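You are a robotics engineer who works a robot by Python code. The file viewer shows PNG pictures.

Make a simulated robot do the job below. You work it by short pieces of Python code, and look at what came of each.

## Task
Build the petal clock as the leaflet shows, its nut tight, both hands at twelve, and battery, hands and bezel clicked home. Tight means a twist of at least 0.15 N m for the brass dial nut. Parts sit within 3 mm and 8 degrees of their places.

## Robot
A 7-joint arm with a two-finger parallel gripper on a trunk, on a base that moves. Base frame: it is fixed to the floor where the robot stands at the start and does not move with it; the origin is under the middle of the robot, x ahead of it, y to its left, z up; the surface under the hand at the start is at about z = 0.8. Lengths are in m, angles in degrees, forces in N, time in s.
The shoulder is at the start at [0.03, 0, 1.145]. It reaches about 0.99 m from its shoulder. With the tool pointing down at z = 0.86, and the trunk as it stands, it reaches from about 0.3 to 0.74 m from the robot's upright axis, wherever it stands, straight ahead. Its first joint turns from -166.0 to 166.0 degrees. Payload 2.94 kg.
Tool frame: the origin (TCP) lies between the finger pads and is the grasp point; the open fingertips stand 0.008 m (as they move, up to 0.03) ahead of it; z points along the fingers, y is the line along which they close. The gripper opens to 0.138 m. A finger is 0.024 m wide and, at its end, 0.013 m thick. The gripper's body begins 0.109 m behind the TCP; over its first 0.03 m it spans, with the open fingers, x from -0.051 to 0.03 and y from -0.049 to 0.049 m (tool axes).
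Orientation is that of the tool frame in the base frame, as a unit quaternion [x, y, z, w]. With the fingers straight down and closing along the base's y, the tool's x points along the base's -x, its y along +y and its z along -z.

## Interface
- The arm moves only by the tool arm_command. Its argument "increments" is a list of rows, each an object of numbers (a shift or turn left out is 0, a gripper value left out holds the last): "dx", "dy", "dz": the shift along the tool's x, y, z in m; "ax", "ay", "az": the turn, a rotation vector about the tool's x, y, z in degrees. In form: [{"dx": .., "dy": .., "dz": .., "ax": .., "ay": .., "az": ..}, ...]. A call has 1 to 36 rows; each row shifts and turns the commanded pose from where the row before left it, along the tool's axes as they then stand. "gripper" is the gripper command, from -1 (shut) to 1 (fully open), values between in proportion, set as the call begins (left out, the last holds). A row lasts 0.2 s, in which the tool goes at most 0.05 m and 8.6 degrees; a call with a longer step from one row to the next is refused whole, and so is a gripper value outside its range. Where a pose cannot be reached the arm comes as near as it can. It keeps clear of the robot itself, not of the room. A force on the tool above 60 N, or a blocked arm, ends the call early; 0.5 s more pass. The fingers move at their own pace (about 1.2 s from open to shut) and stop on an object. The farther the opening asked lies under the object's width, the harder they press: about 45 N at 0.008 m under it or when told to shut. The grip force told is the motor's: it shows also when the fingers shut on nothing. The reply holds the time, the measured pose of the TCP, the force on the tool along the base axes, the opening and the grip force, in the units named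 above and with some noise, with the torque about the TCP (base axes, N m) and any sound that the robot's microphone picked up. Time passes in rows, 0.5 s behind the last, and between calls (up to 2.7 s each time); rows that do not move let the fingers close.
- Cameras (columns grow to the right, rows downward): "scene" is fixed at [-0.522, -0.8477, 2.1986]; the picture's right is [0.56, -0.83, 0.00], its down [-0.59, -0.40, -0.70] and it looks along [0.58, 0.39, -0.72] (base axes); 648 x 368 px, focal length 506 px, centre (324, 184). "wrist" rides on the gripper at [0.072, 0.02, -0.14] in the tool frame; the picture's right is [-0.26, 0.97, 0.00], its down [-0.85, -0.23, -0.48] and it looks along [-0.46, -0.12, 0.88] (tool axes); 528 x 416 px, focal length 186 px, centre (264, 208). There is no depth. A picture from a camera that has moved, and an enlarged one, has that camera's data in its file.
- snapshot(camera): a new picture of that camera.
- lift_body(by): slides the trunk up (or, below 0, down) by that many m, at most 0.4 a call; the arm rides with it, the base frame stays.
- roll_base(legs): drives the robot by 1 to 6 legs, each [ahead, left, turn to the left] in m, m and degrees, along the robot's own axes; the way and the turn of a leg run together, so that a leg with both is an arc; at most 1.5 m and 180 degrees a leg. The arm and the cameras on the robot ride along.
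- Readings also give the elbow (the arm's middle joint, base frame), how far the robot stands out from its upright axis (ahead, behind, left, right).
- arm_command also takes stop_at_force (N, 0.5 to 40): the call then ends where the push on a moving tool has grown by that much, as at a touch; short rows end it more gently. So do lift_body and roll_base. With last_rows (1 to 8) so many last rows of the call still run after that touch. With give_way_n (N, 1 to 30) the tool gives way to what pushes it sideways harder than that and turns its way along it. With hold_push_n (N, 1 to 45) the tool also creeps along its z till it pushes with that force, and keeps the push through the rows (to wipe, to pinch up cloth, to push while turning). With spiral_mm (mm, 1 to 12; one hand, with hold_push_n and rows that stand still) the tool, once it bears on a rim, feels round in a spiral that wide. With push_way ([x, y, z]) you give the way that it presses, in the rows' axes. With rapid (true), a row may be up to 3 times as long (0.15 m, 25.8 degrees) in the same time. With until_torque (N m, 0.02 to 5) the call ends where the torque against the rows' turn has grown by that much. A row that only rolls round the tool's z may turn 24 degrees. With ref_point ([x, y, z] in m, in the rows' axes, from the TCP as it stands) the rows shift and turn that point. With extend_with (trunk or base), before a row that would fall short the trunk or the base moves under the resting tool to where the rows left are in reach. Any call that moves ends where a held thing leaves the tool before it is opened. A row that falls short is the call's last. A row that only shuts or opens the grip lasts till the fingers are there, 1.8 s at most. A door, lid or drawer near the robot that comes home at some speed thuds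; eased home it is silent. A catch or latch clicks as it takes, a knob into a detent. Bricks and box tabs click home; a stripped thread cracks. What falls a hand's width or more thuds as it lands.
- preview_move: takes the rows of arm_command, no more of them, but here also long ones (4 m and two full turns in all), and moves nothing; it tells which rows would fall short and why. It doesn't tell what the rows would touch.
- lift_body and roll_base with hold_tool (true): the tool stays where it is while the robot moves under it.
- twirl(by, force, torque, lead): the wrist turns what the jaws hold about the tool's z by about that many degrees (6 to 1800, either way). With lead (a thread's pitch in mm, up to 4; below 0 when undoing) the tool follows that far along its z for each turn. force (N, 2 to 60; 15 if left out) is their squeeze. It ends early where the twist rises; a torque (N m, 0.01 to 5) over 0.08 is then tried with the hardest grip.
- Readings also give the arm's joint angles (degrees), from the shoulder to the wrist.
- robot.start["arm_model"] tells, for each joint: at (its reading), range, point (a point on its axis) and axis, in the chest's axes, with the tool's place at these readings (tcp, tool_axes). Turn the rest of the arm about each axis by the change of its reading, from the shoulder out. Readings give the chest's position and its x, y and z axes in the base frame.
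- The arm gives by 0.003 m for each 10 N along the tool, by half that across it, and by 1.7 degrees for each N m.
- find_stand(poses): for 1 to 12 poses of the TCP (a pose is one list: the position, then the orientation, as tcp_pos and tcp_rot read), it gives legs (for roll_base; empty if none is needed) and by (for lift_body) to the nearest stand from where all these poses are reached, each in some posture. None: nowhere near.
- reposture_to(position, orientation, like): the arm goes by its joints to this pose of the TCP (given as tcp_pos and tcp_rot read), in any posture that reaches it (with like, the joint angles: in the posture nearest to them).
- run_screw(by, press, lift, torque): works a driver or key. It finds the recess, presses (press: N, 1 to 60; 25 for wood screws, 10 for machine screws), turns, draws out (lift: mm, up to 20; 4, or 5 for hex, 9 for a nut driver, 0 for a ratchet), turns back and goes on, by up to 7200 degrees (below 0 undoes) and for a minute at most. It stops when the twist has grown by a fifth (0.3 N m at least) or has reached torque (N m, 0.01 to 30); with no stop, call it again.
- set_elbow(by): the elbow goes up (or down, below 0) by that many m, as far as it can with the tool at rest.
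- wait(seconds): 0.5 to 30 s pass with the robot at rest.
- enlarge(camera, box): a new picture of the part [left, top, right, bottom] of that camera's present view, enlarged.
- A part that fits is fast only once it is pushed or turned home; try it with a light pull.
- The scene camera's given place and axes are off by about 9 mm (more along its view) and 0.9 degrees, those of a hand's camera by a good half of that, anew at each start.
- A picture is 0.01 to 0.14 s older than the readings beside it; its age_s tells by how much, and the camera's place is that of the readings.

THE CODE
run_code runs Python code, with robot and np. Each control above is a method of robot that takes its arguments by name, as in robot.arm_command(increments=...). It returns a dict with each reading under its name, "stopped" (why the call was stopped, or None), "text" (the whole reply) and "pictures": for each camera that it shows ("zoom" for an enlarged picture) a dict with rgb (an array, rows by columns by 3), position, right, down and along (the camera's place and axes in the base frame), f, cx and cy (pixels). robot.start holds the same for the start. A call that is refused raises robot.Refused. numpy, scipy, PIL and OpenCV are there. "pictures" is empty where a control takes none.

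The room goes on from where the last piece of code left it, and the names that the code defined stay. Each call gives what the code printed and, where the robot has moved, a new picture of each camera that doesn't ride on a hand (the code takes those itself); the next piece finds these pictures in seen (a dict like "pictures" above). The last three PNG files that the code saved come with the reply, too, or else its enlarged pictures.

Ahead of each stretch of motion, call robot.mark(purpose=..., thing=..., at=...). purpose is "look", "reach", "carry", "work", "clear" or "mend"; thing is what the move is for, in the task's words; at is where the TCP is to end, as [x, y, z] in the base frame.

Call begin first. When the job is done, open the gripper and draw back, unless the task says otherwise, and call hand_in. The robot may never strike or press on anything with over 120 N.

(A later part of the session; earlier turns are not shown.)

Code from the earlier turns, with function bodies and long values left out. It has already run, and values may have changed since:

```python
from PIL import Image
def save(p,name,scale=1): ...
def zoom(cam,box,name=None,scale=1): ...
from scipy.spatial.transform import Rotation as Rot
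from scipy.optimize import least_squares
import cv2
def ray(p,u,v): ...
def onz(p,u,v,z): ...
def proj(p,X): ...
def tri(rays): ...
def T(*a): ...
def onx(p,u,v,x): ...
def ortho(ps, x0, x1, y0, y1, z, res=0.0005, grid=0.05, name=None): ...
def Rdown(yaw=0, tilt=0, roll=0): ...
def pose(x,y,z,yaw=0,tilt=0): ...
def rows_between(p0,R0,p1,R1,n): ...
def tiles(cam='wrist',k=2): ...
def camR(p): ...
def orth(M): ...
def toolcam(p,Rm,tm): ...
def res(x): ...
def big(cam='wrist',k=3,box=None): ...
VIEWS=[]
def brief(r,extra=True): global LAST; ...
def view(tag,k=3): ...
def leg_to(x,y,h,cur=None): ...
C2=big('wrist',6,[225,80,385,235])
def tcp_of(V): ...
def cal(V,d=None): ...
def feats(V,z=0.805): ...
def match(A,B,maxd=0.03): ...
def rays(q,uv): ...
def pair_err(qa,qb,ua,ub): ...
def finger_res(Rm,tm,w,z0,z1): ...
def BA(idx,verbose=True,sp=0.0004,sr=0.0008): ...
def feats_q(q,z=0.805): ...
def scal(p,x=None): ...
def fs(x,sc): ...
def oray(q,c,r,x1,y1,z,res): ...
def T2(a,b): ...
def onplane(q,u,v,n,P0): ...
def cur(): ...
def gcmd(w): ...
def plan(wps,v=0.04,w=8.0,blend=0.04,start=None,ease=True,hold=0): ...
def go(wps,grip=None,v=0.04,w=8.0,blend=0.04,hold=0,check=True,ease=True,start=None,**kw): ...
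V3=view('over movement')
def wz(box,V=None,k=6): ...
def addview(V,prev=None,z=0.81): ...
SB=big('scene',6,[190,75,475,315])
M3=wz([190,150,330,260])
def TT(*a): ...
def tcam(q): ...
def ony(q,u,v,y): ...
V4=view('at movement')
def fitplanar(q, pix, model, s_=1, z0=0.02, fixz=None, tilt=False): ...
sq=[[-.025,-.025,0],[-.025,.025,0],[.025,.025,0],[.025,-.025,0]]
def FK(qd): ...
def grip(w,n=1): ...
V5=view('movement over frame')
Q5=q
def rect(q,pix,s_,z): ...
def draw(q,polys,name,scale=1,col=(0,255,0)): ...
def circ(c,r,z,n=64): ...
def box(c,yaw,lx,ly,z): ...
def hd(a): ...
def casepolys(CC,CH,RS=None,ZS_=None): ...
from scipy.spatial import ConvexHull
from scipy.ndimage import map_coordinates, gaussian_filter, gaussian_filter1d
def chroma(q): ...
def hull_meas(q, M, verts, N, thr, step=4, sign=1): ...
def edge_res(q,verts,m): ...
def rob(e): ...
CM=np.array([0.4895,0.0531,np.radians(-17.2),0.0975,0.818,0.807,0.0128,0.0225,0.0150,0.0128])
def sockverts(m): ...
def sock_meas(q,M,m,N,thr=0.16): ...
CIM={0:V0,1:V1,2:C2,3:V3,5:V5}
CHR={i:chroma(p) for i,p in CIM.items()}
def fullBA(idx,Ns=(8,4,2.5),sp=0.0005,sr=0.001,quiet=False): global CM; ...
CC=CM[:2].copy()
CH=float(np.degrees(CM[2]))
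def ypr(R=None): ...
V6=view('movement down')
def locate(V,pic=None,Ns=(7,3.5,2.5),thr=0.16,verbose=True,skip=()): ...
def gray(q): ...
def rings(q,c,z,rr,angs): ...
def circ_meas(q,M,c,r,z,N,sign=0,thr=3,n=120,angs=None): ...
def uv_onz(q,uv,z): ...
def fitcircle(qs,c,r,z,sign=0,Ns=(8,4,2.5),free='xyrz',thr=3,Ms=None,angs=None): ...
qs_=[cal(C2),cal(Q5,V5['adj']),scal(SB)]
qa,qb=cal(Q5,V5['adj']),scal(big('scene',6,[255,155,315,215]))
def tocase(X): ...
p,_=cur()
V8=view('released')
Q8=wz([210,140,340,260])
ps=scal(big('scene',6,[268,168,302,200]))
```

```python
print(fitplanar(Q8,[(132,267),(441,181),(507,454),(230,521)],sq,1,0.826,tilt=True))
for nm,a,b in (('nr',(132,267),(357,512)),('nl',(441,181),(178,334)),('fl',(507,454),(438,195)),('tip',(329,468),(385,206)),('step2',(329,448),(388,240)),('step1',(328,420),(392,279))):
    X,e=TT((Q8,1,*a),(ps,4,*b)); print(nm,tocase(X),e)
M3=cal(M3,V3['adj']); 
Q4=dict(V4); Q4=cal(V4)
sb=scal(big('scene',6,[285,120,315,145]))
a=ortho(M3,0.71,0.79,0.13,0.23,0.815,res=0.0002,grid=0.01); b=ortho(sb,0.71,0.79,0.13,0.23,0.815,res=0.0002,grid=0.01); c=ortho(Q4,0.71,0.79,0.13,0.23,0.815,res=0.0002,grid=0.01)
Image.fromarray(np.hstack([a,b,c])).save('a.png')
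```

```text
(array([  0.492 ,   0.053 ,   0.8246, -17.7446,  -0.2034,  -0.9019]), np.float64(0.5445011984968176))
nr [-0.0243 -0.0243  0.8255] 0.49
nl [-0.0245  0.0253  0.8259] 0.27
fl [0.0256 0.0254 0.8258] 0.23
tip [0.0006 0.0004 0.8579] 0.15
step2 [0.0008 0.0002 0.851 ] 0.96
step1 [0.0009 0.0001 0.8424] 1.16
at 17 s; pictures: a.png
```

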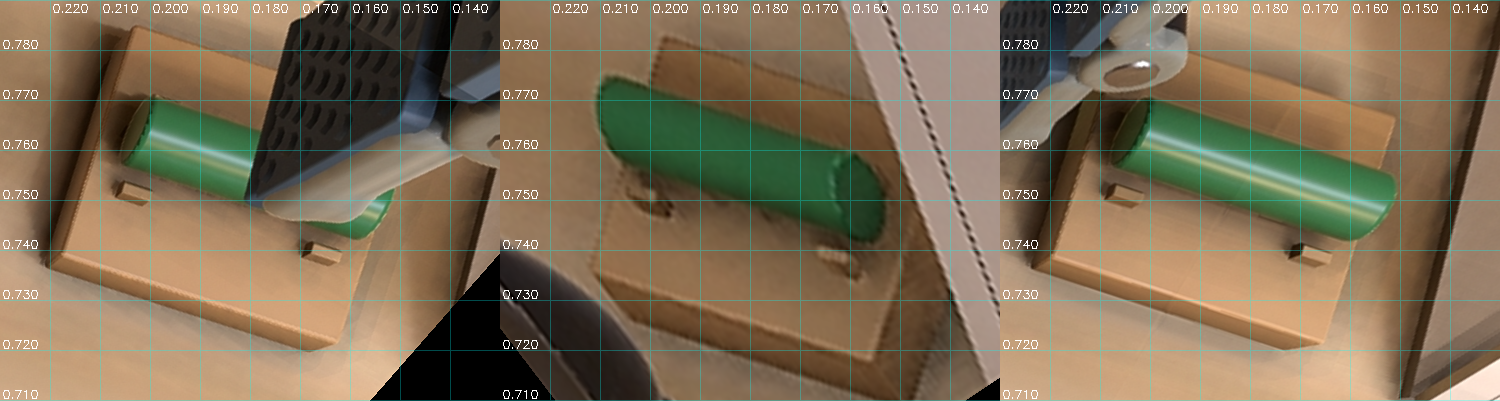

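```python
SHAFT=CC+0.0006*hd(CH)+0.0003*hd(CH+90)
def green(q):
    a=cv2.GaussianBlur(np.asarray(q['rgb']).astype(np.float32),(0,0),0.7); return (a[...,1]-a[...,0])/(a.sum(-1)+25)
def batverts(x):
    t=np.linspace(0,2*np.pi,16,endpoint=False); r,Lb=x[4],x[5]
    Pn=np.vstack([np.stack([r*np.cos(t),np.full(16,s*Lb/2),r*np.sin(t)],1) for s in (-1,1)])
    return Rot.from_euler('z',x[3]).apply(Pn)+x[:3]
def fithull(qs,Ms,vf,x,free,Ns=(12,6,3),thr=0.08,step=3):
    x=np.array(x,float); fr=list(free)
    for N in Ns:
        ms=[hull_meas(q,M,vf(x),N,thr,step) for q,M in zip(qs,Ms)]
        def f(y,raw=False):
            w=x.copy(); w[fr]=y; Vv=vf(w); e=np.concatenate([edge_res(q,Vv,m) for q,m in zip(qs,ms) if len(m)])
            return e if raw else np.r_[rob(e/(N/4)),(y-x[fr])/0.02]
        y=least_squares(f,x[fr],x_scale=0.001).x; e=f(y,True); x[fr]=y
    return x,[len(m) for m in ms],round(float(np.median(np.abs(e))),2)
qs_=[M3,sb,Q4]; B,n_,e_=fithull(qs_,[green(q) for q in qs_],batverts,[0.757,0.181,0.815,np.radians(-16),0.007,0.05],range(6)); print(B,np.degrees(B[3]),n_,e_)
```

```text
[ 0.7581  0.1766  0.8091 -0.3126  0.0069  0.0514] -17.91254338493924 [97, 20, 118] 0.25
at 17 s; pictures: none, as the robot has not moved
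```

```python
Ms=[green(q) for q in qs_]
B,n_,e_=fithull(qs_,Ms,batverts,[0.7562,0.1795,0.815,np.radians(-17.9),0.007,0.05],range(6),Ns=(5,3,2)); print(B,np.degrees(B[3]),n_,e_)
def crop(q,X,half,scale=1):
    u,v=proj(q,X); l=int(max(0,u-half)); t=int(max(0,v-half)); p=dict(q); p['rgb']=np.ascontiguousarray(np.asarray(q['rgb'])[t:int(v+half),l:int(u+half)]); p['cx']=q['cx']-l; p['cy']=q['cy']-t; return p
def panel(items,name,size=450):
    ims=[]
    for q,X,hm,polys in items:
        half=hm*q['f']/((np.array(X)-q['position'])@q['along']); c=crop(q,X,half); sc=size/(2*half); draw(c,polys,'_t.jpg'.replace('jpg','bmp'),sc)
        im=Image.new('RGB',(size,size)); im.paste(Image.open('_t.bmp'),(0,0)); ims.append(np.array(im))
    Image.fromarray(np.hstack(ims)).save(name)
Vv=batverts(B); panel([(q,B[:3],0.035,[(Vv[:16],(255,0,0)),(Vv[16:],(255,0,0))]) for q in qs_],'a.png',400)
```

```text
[ 0.7582  0.1764  0.8088 -0.3118  0.0069  0.0515] -17.866216968438323 [95, 1, 117] 0.2
at 17 s; pictures: a.png
```

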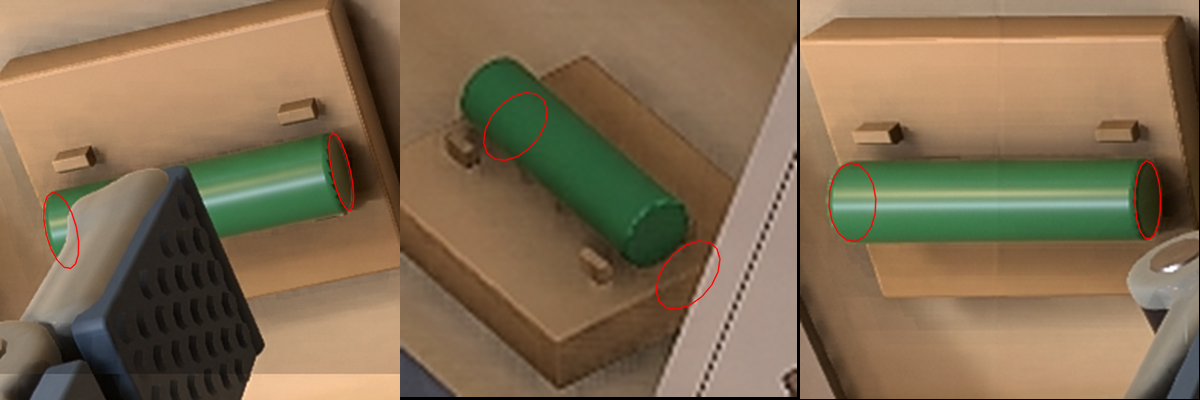

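```python
B,n_,e_=fithull([Q4,sb],[Ms[2],Ms[1]],batverts,[0.7548,0.1815,0.819,np.radians(-17.9),0.007,0.05],range(6),Ns=(10,5,3)); print(B,np.degrees(B[3]),n_,e_)
Vv=batverts(B); panel([(q,B[:3],0.035,[(Vv[:16],(255,0,0)),(Vv[16:],(255,0,0))]) for q in qs_],'a.png',330)
```

```text
[ 0.7517  0.1862  0.8264 -0.3101  0.0062  0.043 ] -17.765700497877525 [112, 27] 0.13
at 17 s; pictures: a.png
```

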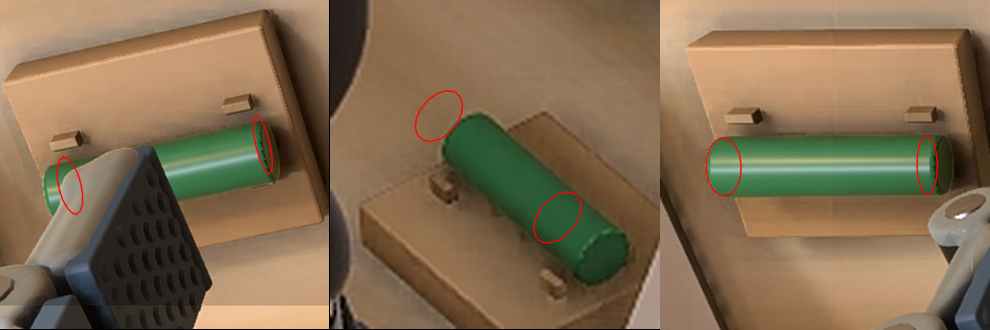

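```python
import inspect
def hull_meas(q,M,verts,N,thr,step=4,sign=1,minl=2.0):
    uv=proj(q,verts); h=ConvexHull(uv).vertices; c=uv.mean(0); out=[]; H,W=M.shape
    for a,b in zip(h,np.roll(h,-1)):
        e=uv[b]-uv[a]; l=np.linalg.norm(e)
        if l<minl: continue
        n=np.array([e[1],-e[0]])/l
        if n@(uv[a]-c)<0: n=-n
        for t in (np.arange(max(1,int(l/step)))+0.5)/max(1,int(l/step))*0.8+0.1:
            p=uv[a]+e*t; s=np.arange(-N-2,N+2.01,0.5); pts=p+np.outer(s,n)
            if pts.min()<1 or pts[:,0].max()>W-2 or pts[:,1].max()>H-2: continue
            pr=map_coordinates(M,[pts[:,1]-0.5,pts[:,0]-0.5],order=1); g=pr[:-8]-pr[8:]; g2=-gaussian_filter1d(pr,1.5,order=1)[4:-4]
            g,g2=(np.abs(g),np.abs(g2)) if sign==0 else (sign*g,sign*g2); k=int(np.argmax(g2))
            if g[k]<thr or k==0 or k==len(g)-1: continue
            d=0.5*(g2[k-1]-g2[k+1])/(g2[k-1]-2*g2[k]+g2[k+1]-1e-12)
            out.append((a,b,*(p+n*(s[4+k]+0.5*d))))
    return np.array(out).reshape(-1,4)
B,n_,e_=fithull([Q4,sb],[Ms[2],Ms[1]],batverts,[0.7552,0.1805,0.8172,np.radians(-17.9),0.0067,0.049],range(6),Ns=(6,4,3)); print(B,np.degrees(B[3]),n_,e_)
Vv=batverts(B); panel([(q,B[:3],0.035,[(Vv[:16],(255,0,0)),(Vv[16:],(255,0,0))]) for q in qs_],'a.png',330)
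```

```text
[ 0.7544  0.1809  0.8185 -0.3101  0.0065  0.0453] -17.770238989146847 [117, 45] 0.16
at 17 s; pictures: a.png
```

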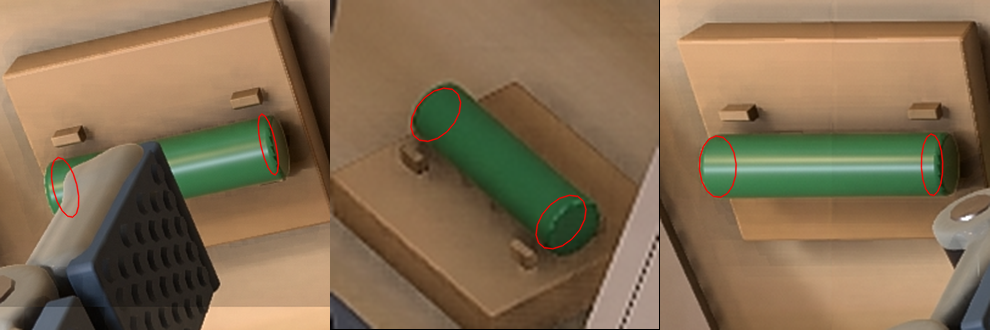

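```python
robot.mark(purpose='reach',thing='battery',at=[0.7548,0.1812,0.847])
p,_=cur(); Rb=Rdown(-107.8)
r=go([([p[0],p[1],0.915],None),([0.735,0.19,0.915],Rb),([0.7548,0.1812,0.875],Rb)],blend=0.025); print(r['joint angles'],r['elbow'])
V9=view('over battery'); Q9=wz([190,130,350,260]); G9=green(Q9)
B2,n_,e_=fithull([Q9,Q4,sb],[G9,Ms[2],Ms[1]],batverts,[0.7548,0.1812,0.8178,np.radians(-17.8),0.0068,0.05],range(6),Ns=(8,4,3)); print(B2,np.degrees(B2[3]),n_,e_)
Vv=batverts(B2); draw(Q9,[(Vv[:16],(255,0,0)),(Vv[16:],(255,0,0))],'a.png')
```

```text
t 21.0 p [0.7564, 0.1804, 0.8746] ypr [-107.82    0.02   -0.41] F [-0.2, -0.3, -0.1] T [0.0, -0.02, -0.03] open 0.0642 gf 0.2 | stop: None | joints allow a turn about the tool's z of: [100.0, -310.0]
[-14.8, 40.5, -6.7, 81.0, 5.2, 59.2, 101.0] [0.4434, 0.2134, 1.302]
[ 0.7545  0.1798  0.8177 -0.3109  0.0065  0.0495] -17.81466579075123 [196, 106, 52] 0.26
at 21 s; pictures: scene, a.png
```

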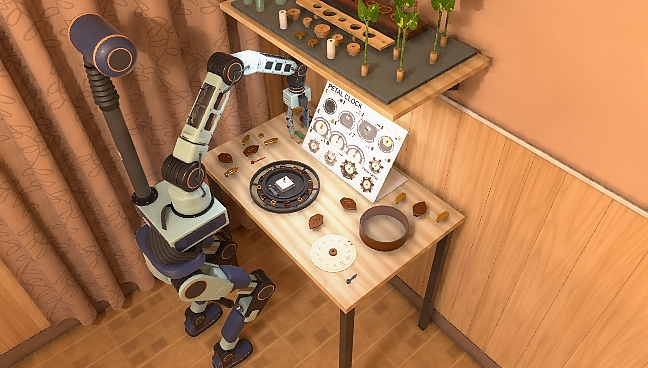

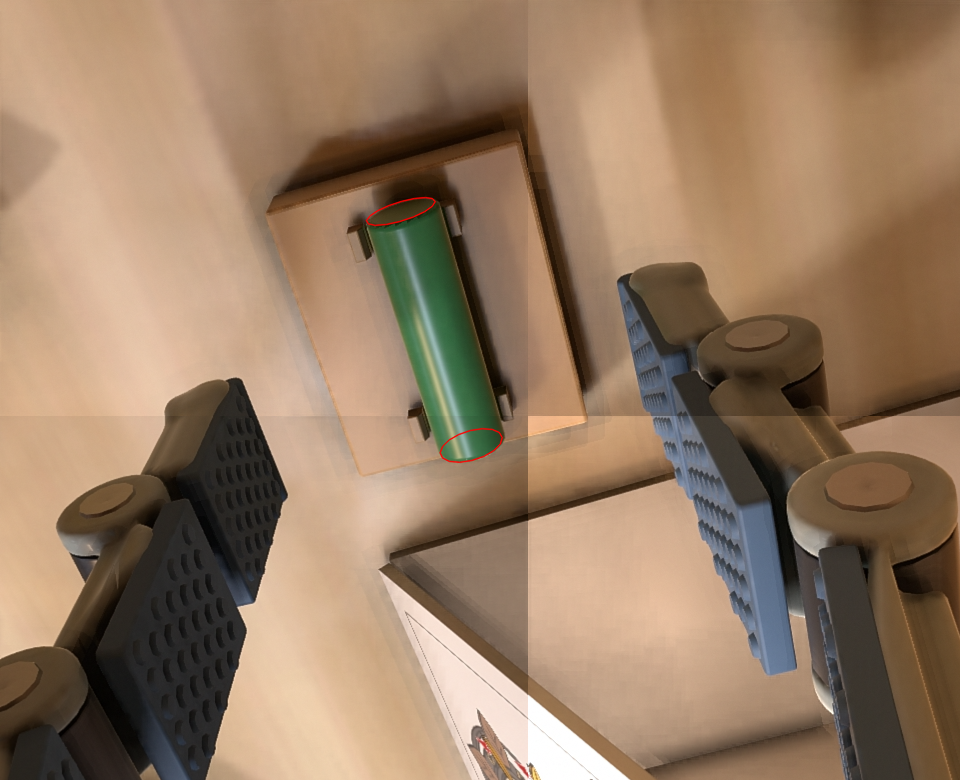

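```python
B=B2; Bv,n_,e_=fithull([Q9],[G9],batverts,B,[0,1,3],Ns=(4,3)); print(Bv)
tgt=np.r_[Bv[:2],0.8467]
r=go([([tgt[0],tgt[1],0.862],Rb),(tgt,Rb)],grip=0.028,v=0.012,blend=0.005)
e=cur()[1].inv().apply(tgt-cur()[0]); print('err tool',e)
V10=view('at battery'); Q10=wz([220,140,330,250]); G10=green(Q10)
Bv,n_,e_=fithull([Q10],[G10],batverts,B,[0,1,3],Ns=(12,5,3)); print(Bv,n_,e_, cur()[1].inv().apply(Bv[:3]-cur()[0]))
Vv=batverts(Bv); draw(Q10,[(Vv[:16],(255,0,0)),(Vv[16:],(255,0,0))],'a.png')
```

```text
[ 0.7545  0.1798  0.8177 -0.3112  0.0065  0.0495]
t 22.2 p [0.7527, 0.1801, 0.8452] ypr [-107.82    0.03    0.16] F [-0.5, -0.5, -0.3] T [-0.02, 0.02, 0.0] open 0.0279 gf 0.2 | stop: None | joints allow a turn about the tool's z of: [100.0, -310.0]
err tool [ 0.0003  0.0018 -0.0015]
[ 0.7538  0.1811  0.8177 -0.3062  0.0065  0.0495] [195] 0.83 [0.0013 0.0007 0.0275]
at 22 s; pictures: scene, a.png
```

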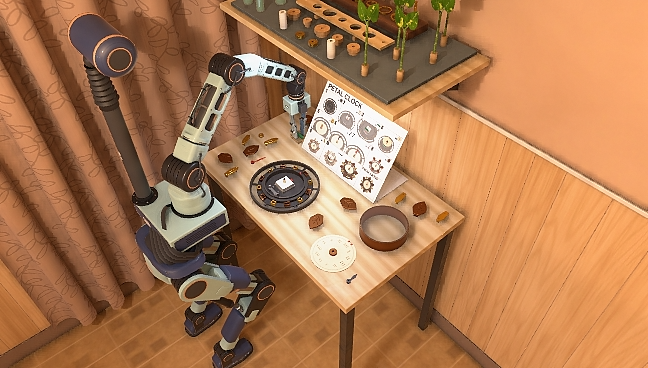

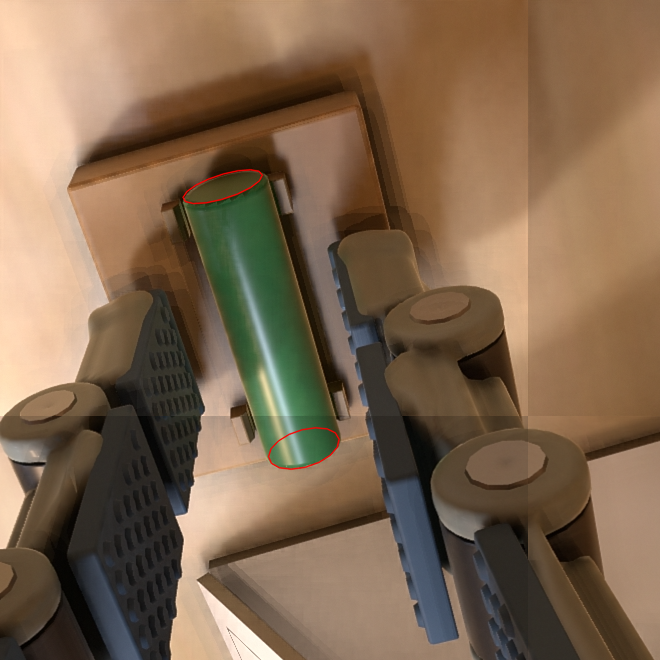

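```python
grip(0.007)
robot.mark(purpose='carry',thing='battery',at=[*(CC-0.05*hd(CH)),0.845])
HB=CC-0.050*hd(CH); p,_=cur(); Rb=Rdown(CH-90)
off=Rb.apply([0.0013,0,0])[:2]
r=go([([p[0],p[1],0.91],None),([*(HB-off),0.91],Rb),([*(HB-off),0.862],Rb)],blend=0.025); print(r['joint angles'])
V11=view('battery over holder'); pt,R=locate(V11); Q11=wz([205,125,345,265]); sb=scal(big('scene',6,[258,168,298,202]))
qs_=[Q11,sb]; Ms=[green(q) for q in qs_]
b0=np.r_[pt+R.apply([0.0013,0,0.0275]),np.radians(CH),0.0066,0.0495]
Bv,n_,e_=fithull(qs_,Ms,batverts,b0,range(6),Ns=(8,4,3)); print(Bv,n_,e_,'case',tocase(Bv[:3]),np.degrees(Bv[3])-CH,'tool',R.inv().apply(Bv[:3]-pt))
def fromcase(a,l,z): return np.r_[CC+a*hd(CH)+l*hd(CH+90),z]
hold=[box(fromcase(-0.05,s*0.027,0),CH,0.012,0.0025,0.822) for s in (-1,1)]+[box(fromcase(-0.05+a*0.0087,s*0.0168,0),CH,0.003,0.005,0.8174) for s in (-1,1) for a in (-1,1)]
Vv=batverts(Bv); panel([(q,Bv[:3],0.045,[(Vv[:16],(255,0,0)),(Vv[16:],(255,0,0))]+hold) for q in qs_],'a.png',650)
```

```text
t 23.3 p [0.7528, 0.1801, 0.8453] ypr [-107.82    0.03    0.16] F [-0.2, 0.2, 0.9] T [0.01, 0.0, -0.02] open 0.014 gf 30.3 | stop: None | mean force: [-0.03, 0.07, -0.14] / joints allow a turn about the tool's z of: [100.0, -310.0]
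t 25.3 p [0.5935, 0.1235, 0.909] ypr [-107.82    0.4     0.43] F [-1.2, -0.4, 0.5] T [0.02, -0.06, 0.01] open 0.0073 gf 0.1 | stop: stopped in row 8: the held thing left the tool; the commanded pose is now the measured one | joints allow a turn about the tool's z of: [130.0, -320.0] / stopped in row 8: the held thing left the tool; the commanded pose is now the measured one
[-9.9, 16.2, -10.2, 114.7, 4.1, 49.0, 91.5]
locate 144 [0.3767 1.104 ] adj [-0.0449 -0.019  -0.0756] [ 3.523  -0.2517  0.2844] tool [0.597  0.1232 0.9093] [-107.8928    0.3586    0.462 ]
[ 0.5978  0.1246  0.8818 -0.3066  0.007   0.0495] [5, 0] 0.23 case [0.0801 0.1009 0.8818] 0.22154671416324945 tool [0.0014 0.0001 0.0275]
at 25 s; pictures: scene, a.png
```

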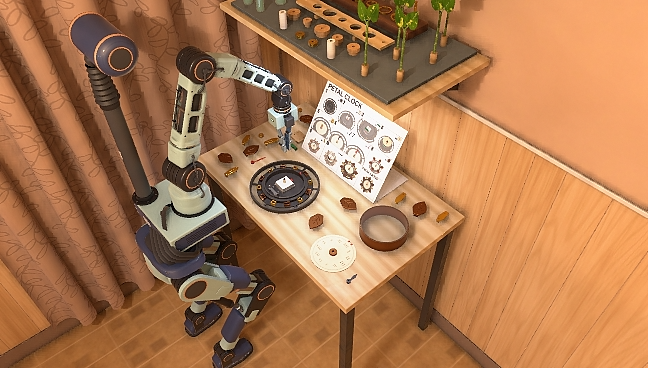

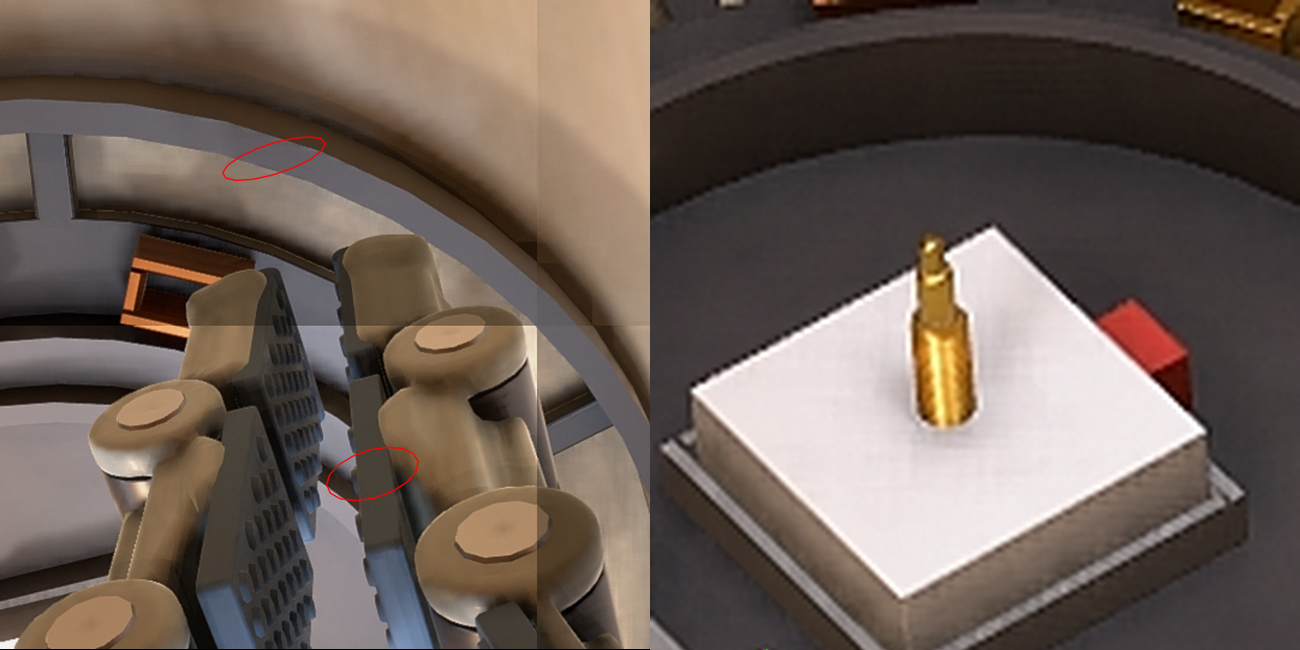

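```python
save(V11,'a.png',0.7)
p=zoom('scene',[235,110,343,171],'b.png',2)
```

```text
at 25 s; pictures: a.png, b.png
```

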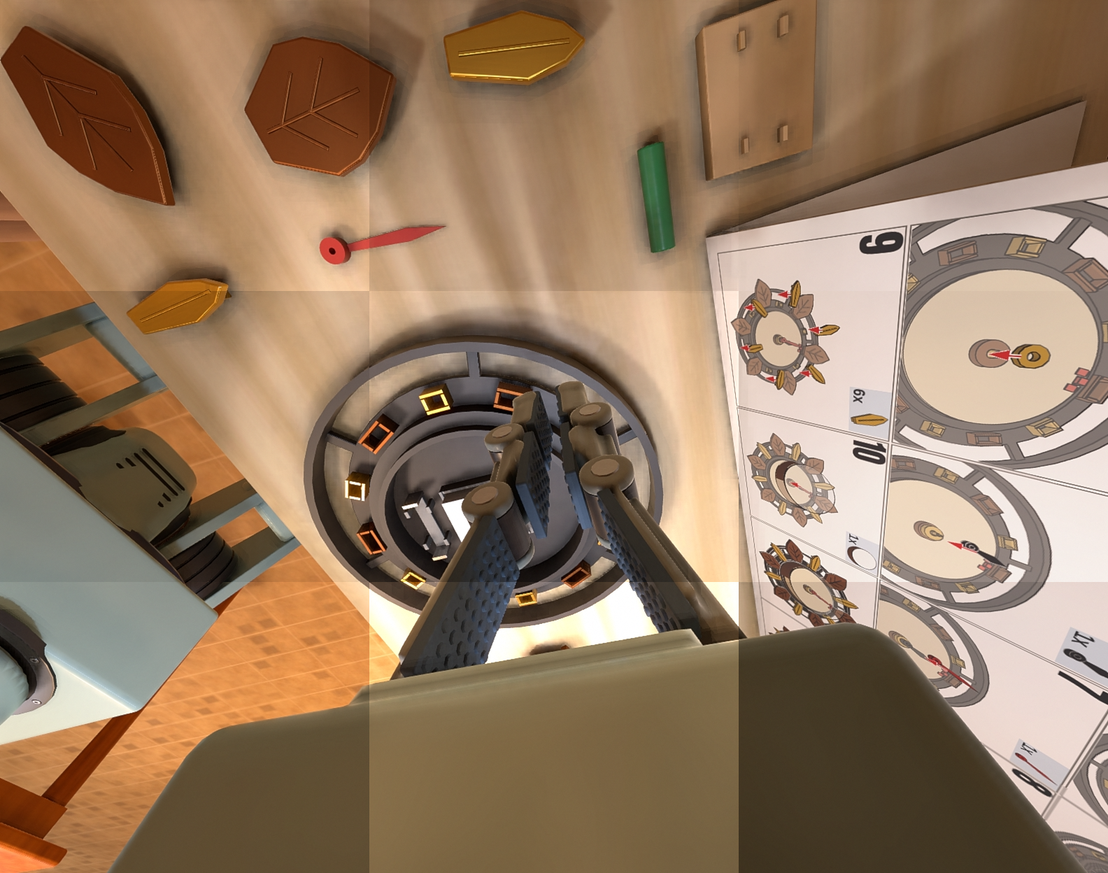

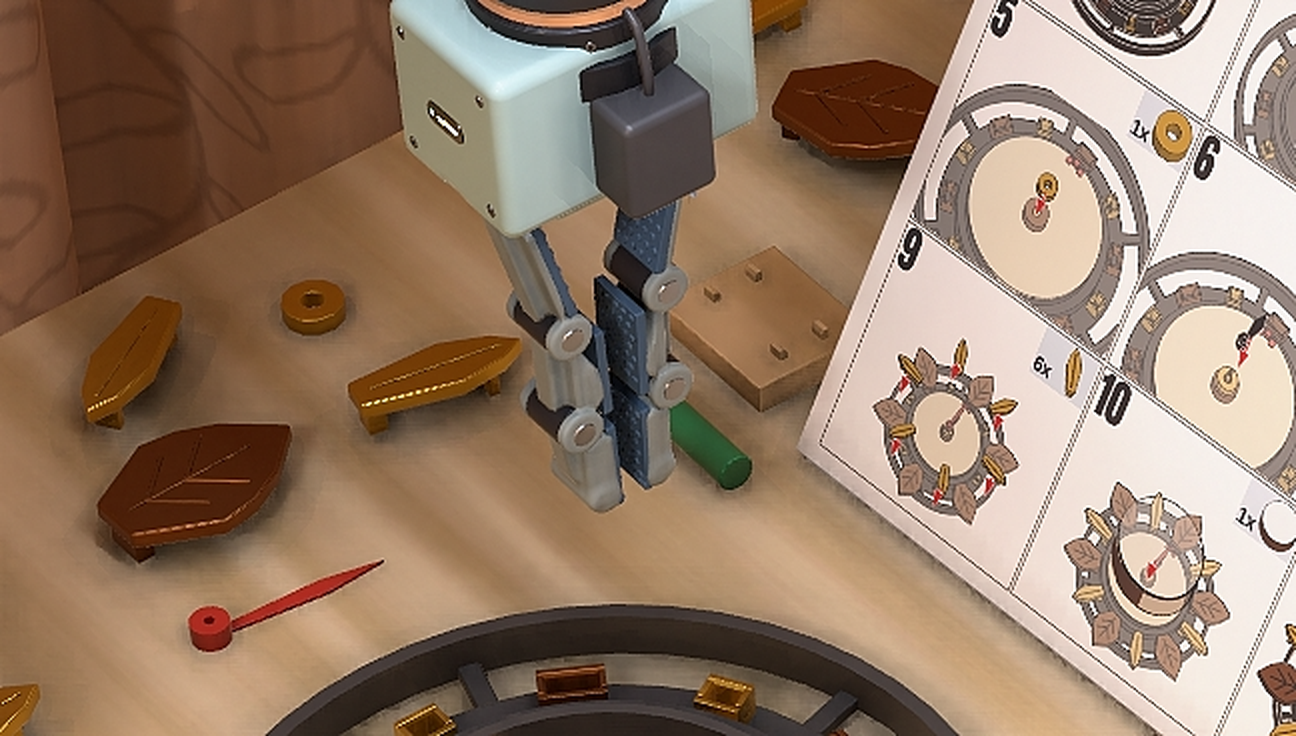

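```python
V11['adj']=np.zeros(6); Q11b=wz([270,30,400,150]); sb=scal(big('scene',6,[280,130,310,160]))
c0=onz(cal(V11),657/0.7,197/0.7,0.8047); print(c0)
qs_=[Q11b,sb]; Ms=[green(q) for q in qs_]
Bv,n_,e_=fithull(qs_[:1],Ms[:1],batverts,np.r_[c0,np.radians(-17),0.007,0.05],[0,1,3],Ns=(12,6,3)); print(Bv,np.degrees(Bv[3]),n_,e_)
Bs,n_,e_=fithull(qs_[1:],Ms[1:],batverts,Bv,[0,1],Ns=(12,6,3)); print(Bs,n_,e_)
q=cal(V11); print('rest front',onz(q,706/0.7,180/0.7,0.8077),onz(q,697/0.7,35/0.7,0.8077),'leaflet',onz(q,707/0.7,237/0.7,0.7977))
Qf=wz([240,165,310,235]); 
def finger(w,side,ztip=0.030):
    y=side*w/2; return np.array([[0.012,y,ztip],[-0.012,y,ztip],[-0.012,y,ztip-0.033],[0.012,y,ztip-0.033]])
draw(tcam(Qf),[finger(0.0073,-1),finger(0.0073,1)],'a.png',2)
sf=scal(big('scene',6,[275,130,300,158])); pt,R=cur()
draw(sf,[R.apply(finger(0.0073,s))+pt for s in (-1,1)],'b.png',5)
```

```text
[0.6911 0.1687 0.8047]
[ 0.6902  0.167   0.8047 -0.3171  0.007   0.05  ] -18.16937793321495 [142] 0.16
[ 0.6945  0.1686  0.8047 -0.3171  0.007   0.05  ] [36] 0.34
rest front [0.7154 0.1617 0.8077] [0.7339 0.2161 0.8077] leaflet [0.7082 0.1342 0.7977]
at 25 s; pictures: a.png, b.png
```

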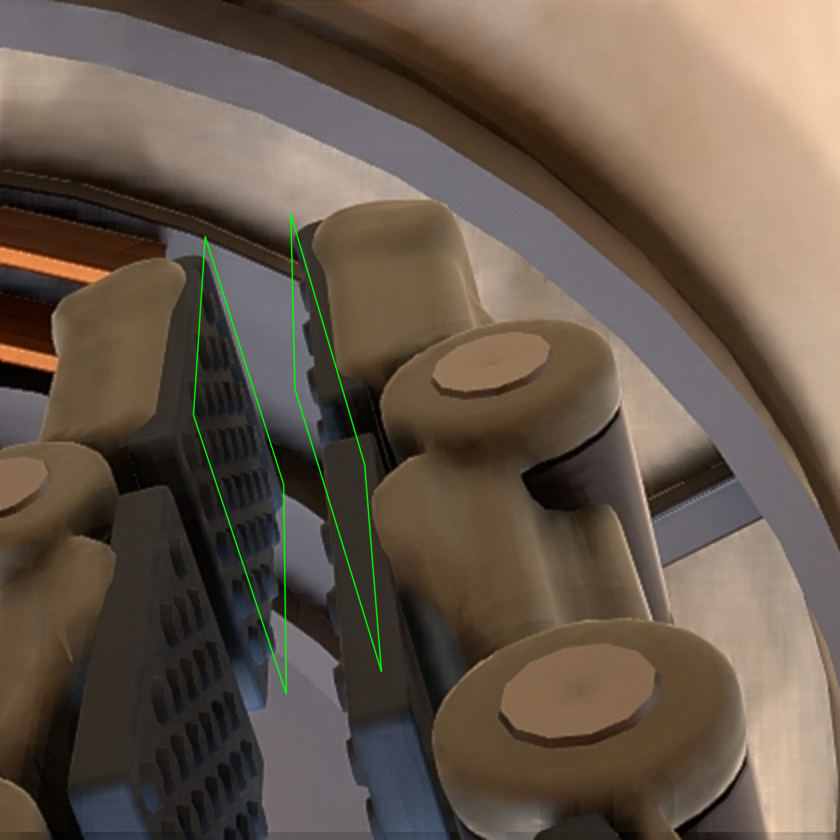

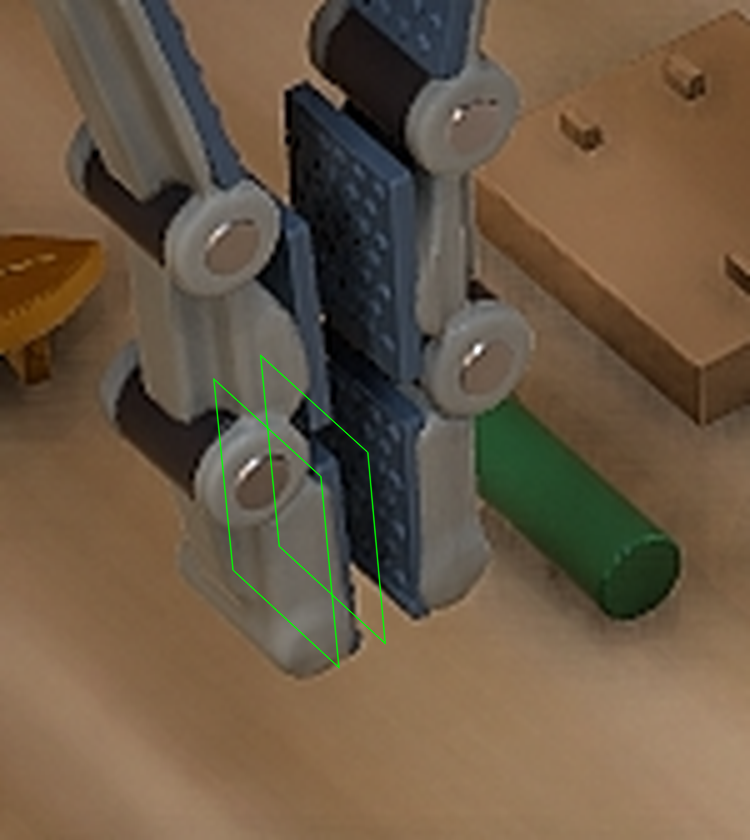

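```python
robot.mark(purpose='mend',thing='battery',at=[0.6942,0.1686,0.829])
Rb=Rdown(-108.1); st=(np.array([0.5975,0.124,0.909]),cur()[1])
r=go([([0.6942,0.1686,0.885],Rb),([0.6942,0.1686,0.85],Rb)],grip=0.021,start=st,v=0.03,blend=0.02)
V12=view('over battery 2'); Q12=wz([220,130,330,240]); G12=green(Q12)
Bv,n_,e_=fithull([Q12],[G12],batverts,Bs,[0,1,3],Ns=(14,6,3)); print(Bv,np.degrees(Bv[3]),n_,e_, cur()[1].inv().apply(Bv[:3]-cur()[0]))
Vv=batverts(Bv); p,R=cur()
foot=[(np.c_[(R.apply(np.array([[0.012,s*0.0105,0],[-0.012,s*0.0105,0],[-0.012,s*0.0235,0],[0.012,s*0.0235,0]]))+Bv[:3])[:,:2],np.full(4,0.8077)],(0,255,255)) for s in (-1,1)]
draw(Q12,[(Vv[:16],(255,0,0)),(Vv[16:],(255,0,0))]+foot,'a.png')
```

```text
t 27.2 p [0.6921, 0.1677, 0.8504] ypr [-108.23    0.25    0.04] F [0.0, -0.4, 0.2] T [0.0, 0.0, 0.0] open 0.0214 gf 0.0 | stop: None | joints allow a turn about the tool's z of: [110.0, -320.0]
[ 0.6932  0.1673  0.8047 -0.3176  0.007   0.05  ] -18.1992435415913 [175] 0.61 [-0.0002  0.0011  0.0457]
at 27 s; pictures: scene, a.png
```

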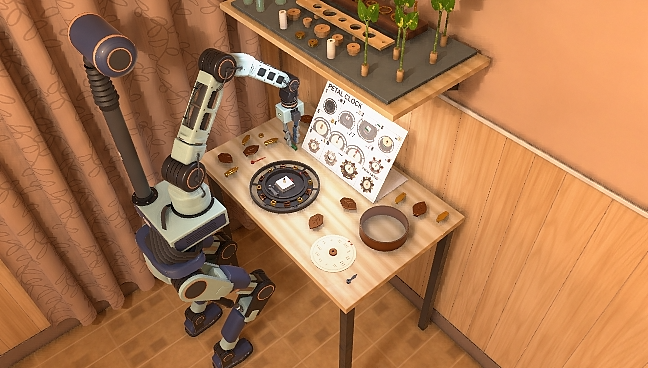

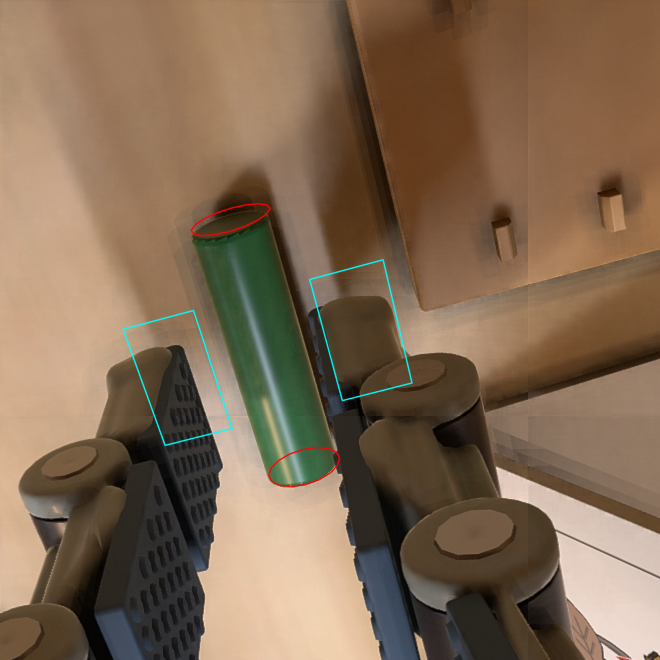

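```python
p,R=cur(); tg=np.array([Bv[0]-0.0002,Bv[1],0.833])
rows=plan([(tg+[0,0,0.006],Rb),(tg,Rb)],v=0.005,blend=0,ease=False)+[dict(dz=0.001)]*8
r=brief(robot.arm_command(increments=rows,stop_at_force=3))
V13=view('at battery 2'); Q13=wz([220,130,330,240]); G13=green(Q13)
Bw,n_,e_=fithull([Q13],[G13],batverts,Bv,[0,1,3],Ns=(10,6,3)); print(Bw,np.degrees(Bw[3]),n_,e_, cur()[1].inv().apply(Bw[:3]-cur()[0]))
sf=scal(big('scene',6,[283,128,308,156])); pt,R=cur()
draw(sf,[R.apply(finger(0.0214,s))+pt for s in (-1,1)],'b.png',4)
```

```text
t 29.9 p [0.6939, 0.1659, 0.8298] ypr [-107.98   -0.25   -0.04] F [0.4, 0.0, 0.5] T [-0.04, 0.0, -0.01] open 0.0214 gf 0.7 | stop: stopped in row 11: the force on the tool changed by as much as was asked; the commanded pose now lies on the row's line, as far along as the tool got | joints allow a turn about the tool's z of: [110.0, -320.0] / stopped in row 11: the force on the tool changed by as much as was asked; the commanded pose now lies on the row's line, as far along as the tool got
[ 0.6934  0.1661  0.8047 -0.3052  0.007   0.05  ] -17.48392769488084 [153] 0.42 [ 0.0001 -0.0005  0.0251]
at 30 s; pictures: scene, b.png
```

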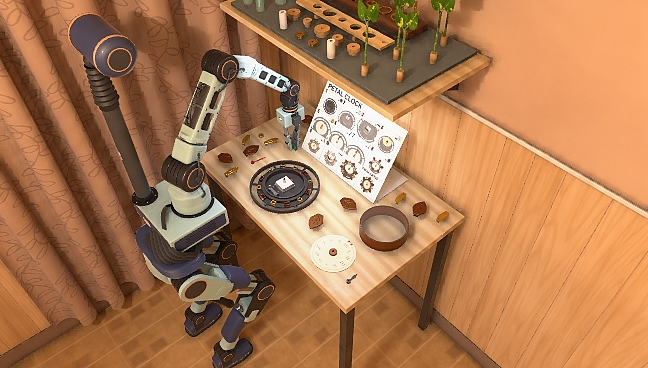

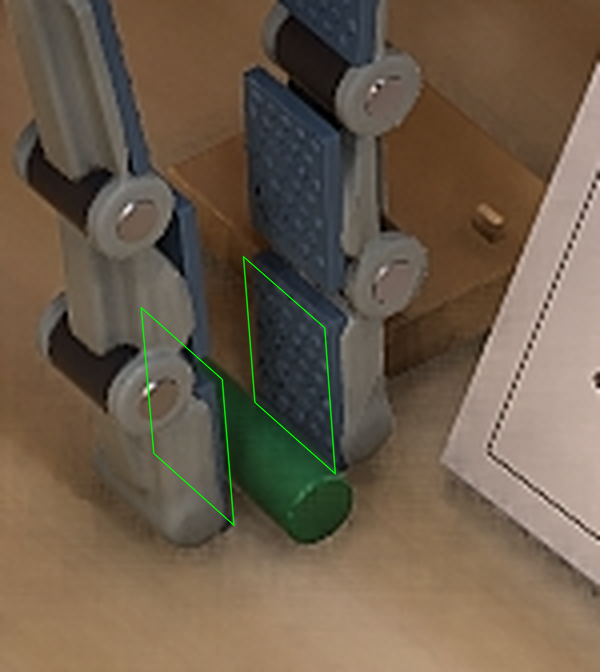

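```python
r=brief(robot.arm_command(increments=[dict(dz=-0.0004),dict(dx=0.0)],gripper=gcmd(0.009)))
Va=view('gripped',k=1); Qa=wz([220,140,320,240])
p,_=cur()
r=go([([p[0]-0.01,p[1]-0.004,0.875],None)],v=0.02)
Vb=view('lifted',k=1); Qb=wz([220,140,320,240])
for q in (Qa,Qb):
    x,n_,e_=fithull([tcam(q)],[green(q)],batverts,[0,0,0.025,np.pi/2,0.007,0.05],[0,1,2,3],Ns=(8,4,3)); print(x,n_,e_)
Image.fromarray(np.hstack([Qa['rgb'],Qb['rgb']])).save('a.png')
```

```text
t 30.9 p [0.6939, 0.1659, 0.8297] ypr [-107.98   -0.25   -0.04] F [-0.5, -0.4, -0.5] T [0.01, 0.01, 0.04] open 0.014 gf 21.4 | stop: None | joints allow a turn about the tool's z of: [110.0, -320.0]
t 32.1 p [0.6812, 0.1622, 0.8741] ypr [-107.98   -0.25   -0.04] F [0.2, 0.3, -0.4] T [-0.01, 0.0, 0.0] open 0.014 gf 20.9 | stop: None | joints allow a turn about the tool's z of: [120.0, -320.0]
[-0.0041 -0.0012  0.0317  1.5488  0.007   0.05  ] [79] 0.33
[-0.0094 -0.0023  0.0403  1.5733  0.007   0.05  ] [95] 0.46
at 32 s; pictures: scene, a.png
```

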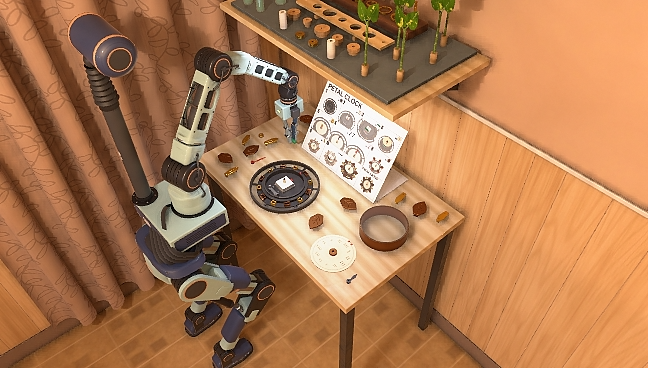

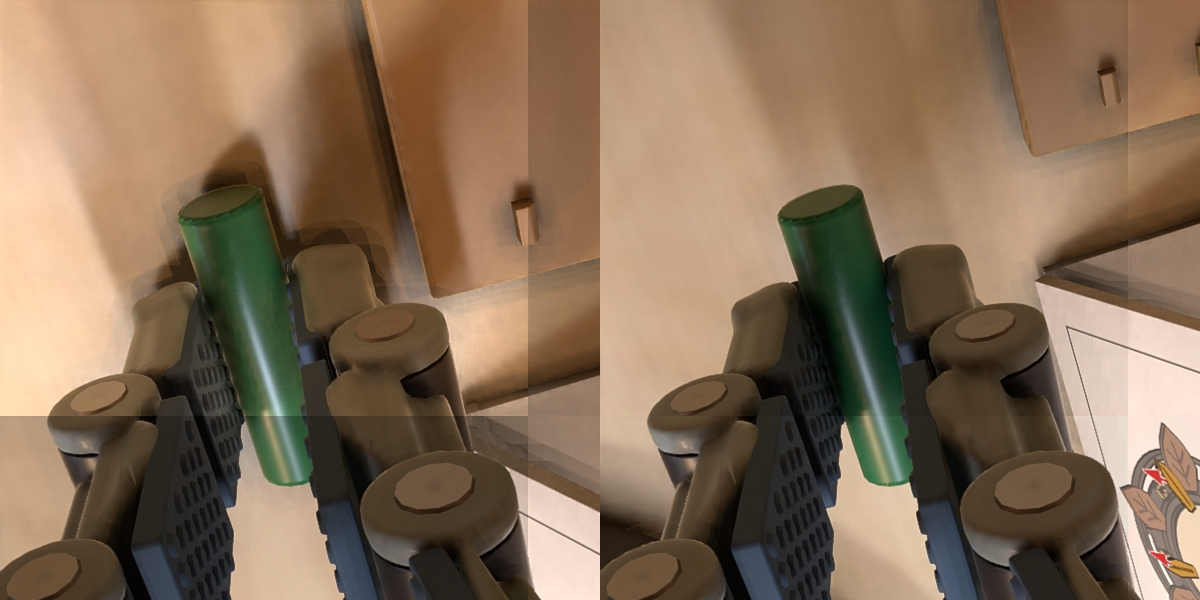

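```python
robot.mark(purpose='carry',thing='battery',at=[*HB,0.842])
p,_=cur(); Rb=Rdown(CH-90)
r=go([([p[0]-0.04,p[1]-0.015,0.905],None),([*HB,0.905],Rb),([*HB,0.861],Rb)],v=0.035,blend=0.025)
V14=view('battery over holder'); pt,R=locate(V14); Q14=wz([205,125,345,265]); sb=scal(big('scene',6,[258,168,298,202]))
qs_=[Q14,sb]; Ms=[green(q) for q in qs_]
b0=np.r_[pt+R.apply([0,0,0.025]),np.radians(CH),0.007,0.05]
Bv,n_,e_=fithull(qs_[:1],Ms[:1],batverts,b0,[0,1,3],Ns=(8,4,3)); print(Bv,n_,e_,'case',tocase(Bv[:3]),np.degrees(Bv[3])-CH,'tool',R.inv().apply(Bv[:3]-pt))
Vv=batverts(Bv); panel([(q,Bv[:3],0.045,[(Vv[:16],(255,0,0)),(Vv[16:],(255,0,0))]+hold) for q in qs_],'a.png',650)
```

```text
t 34.7 p [0.4447, 0.0697, 0.8612] ypr [-107.98   -0.25   -0.04] F [-0.1, -0.6, -0.6] T [0.02, 0.0, 0.0] open 0.014 gf 21.5 | stop: None | joints allow a turn about the tool's z of: [100.0, -250.0]
locate 427 [0.3413 0.6049] adj [-0.089  -0.0765 -0.0859] [2.2776 0.0583 0.8474] tool [0.447  0.0698 0.862 ] [-108.0652   -0.3137    0.0582]
[ 0.4467  0.0694  0.837  -0.2917  0.007   0.05  ] [145] 1.04 case [-0.047   0.0021  0.837 ] 1.0754281672646648 tool [-0.0003 -0.0002  0.025 ]
at 35 s; pictures: scene, a.png
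```

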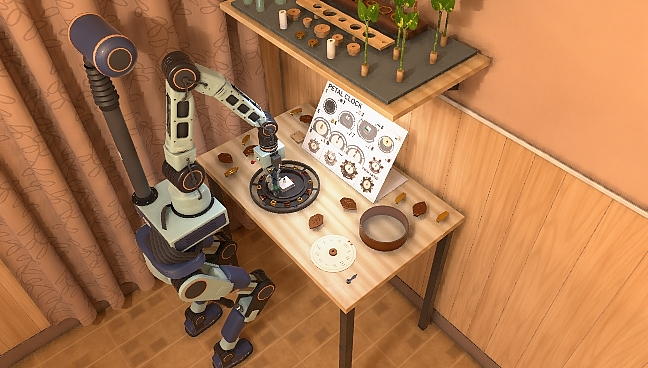

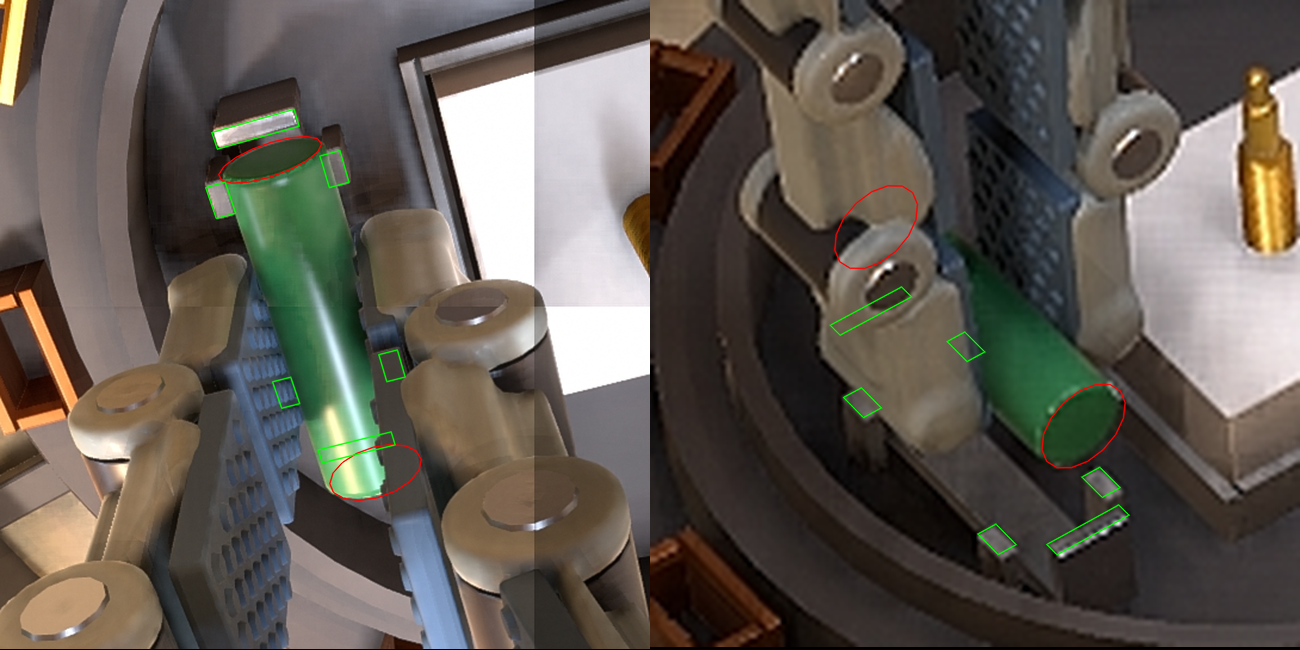

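```python
def vi(V): return [k for k,x in enumerate(VIEWS) if x is V][0]
for V in (V6,V8,V14): CIM[vi(V)]=V; CHR[vi(V)]=chroma(V)
fullBA([0,1,2,3,5,vi(V6),vi(V8),vi(V14)],Ns=(4,2.5)); CC=CM[:2].copy(); CH=float(np.degrees(CM[2]))
Q14=cal(Q14,V14['adj']); sb=scal(sb); qs_=[Q14,sb]
def tool_of(V):
    pt,Rt=tcp_of(V); x=V.get('adj'); x=np.zeros(6) if x is None else x
    return pt+x[3:],Rot.from_rotvec(x[:3])*Rot.from_matrix(Rt)
pt,R=tool_of(V14)
Bv,n_,e_=fithull(qs_,Ms,batverts,Bv,[0,1,2,3],Ns=(5,3,2)); print(Bv,n_,e_,'case',tocase(Bv[:3]),np.degrees(Bv[3])-CH,'tool',R.inv().apply(Bv[:3]-pt))
X,e=TT((crop(sb,Bv[:3],1000),1,*proj(sb,Bv[:3])),(Q14,1,*proj(Q14,Bv[:3])))
Vv=batverts(Bv); hold=[box(fromcase(-0.05,s*0.027,0),CH,0.012,0.0025,0.822) for s in (-1,1)]
panel([(q,Bv[:3],0.036,[(Vv[:16],(255,0,0)),(Vv[16:],(255,0,0))]+hold) for q in qs_],'a.png',550)
```

```text
view 0 151 [0.5273 1.1721] [-0.0234 -0.0396  0.0413] [-0.5939 -0.3255  0.2494]
  view 1 173 [0.4153 1.1169] [ 0.0092 -0.0132  0.0396] [ 0.2897 -0.569  -0.2441]
  view 2 522 [0.3819 1.0666] [0.0088 0.0018 0.0384] [-0.2174  0.3605 -0.9029]
  view 3 203 [0.4492 1.1758] [0.0029 0.1041 0.0537] [-0.6501 -0.2672  0.5655]
  view 5 402 [0.3624 0.8421] [-0.0207  0.011  -0.0067] [-0.3027  0.1385  0.1502]
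  view 6 415 [0.321  0.7369] [-0.0175 -0.0247 -0.0614] [ 0.0526  0.3778 -0.2463]
  view 8 441 [0.3217 0.7805] [-0.0286 -0.0256 -0.0822] [-0.0625  0.4417 -0.239 ]
  view 16 430 [0.3027 0.6055] [-0.0578 -0.0711 -0.0414] [ 1.4918 -0.1719  0.7101]
  scene 239 [0.2819 0.7871]
mount rot [-0.2195 -0.5669  0.4362] +- [0.0345 0.0369 0.0563] t [ 0.077   0.0201 -0.1421] +- [0.0002 0.0002 0.001 ]
case [ 0.4901  0.053  -0.3097  0.0978  0.8183  0.8065  0.0135  0.0224  0.0138  0.0155] -17.74573895522003 scene [ 0.7057  0.3952 -0.0496] [-0.0015  0.0049 -0.0108]
[ 0.446   0.0694  0.837  -0.2901  0.007   0.05  ] [115, 33] 0.58 case [-0.047   0.0021  0.837 ] 1.1249525347754599 tool [-0.0001 -0.0002  0.0249]
at 35 s; pictures: a.png
```

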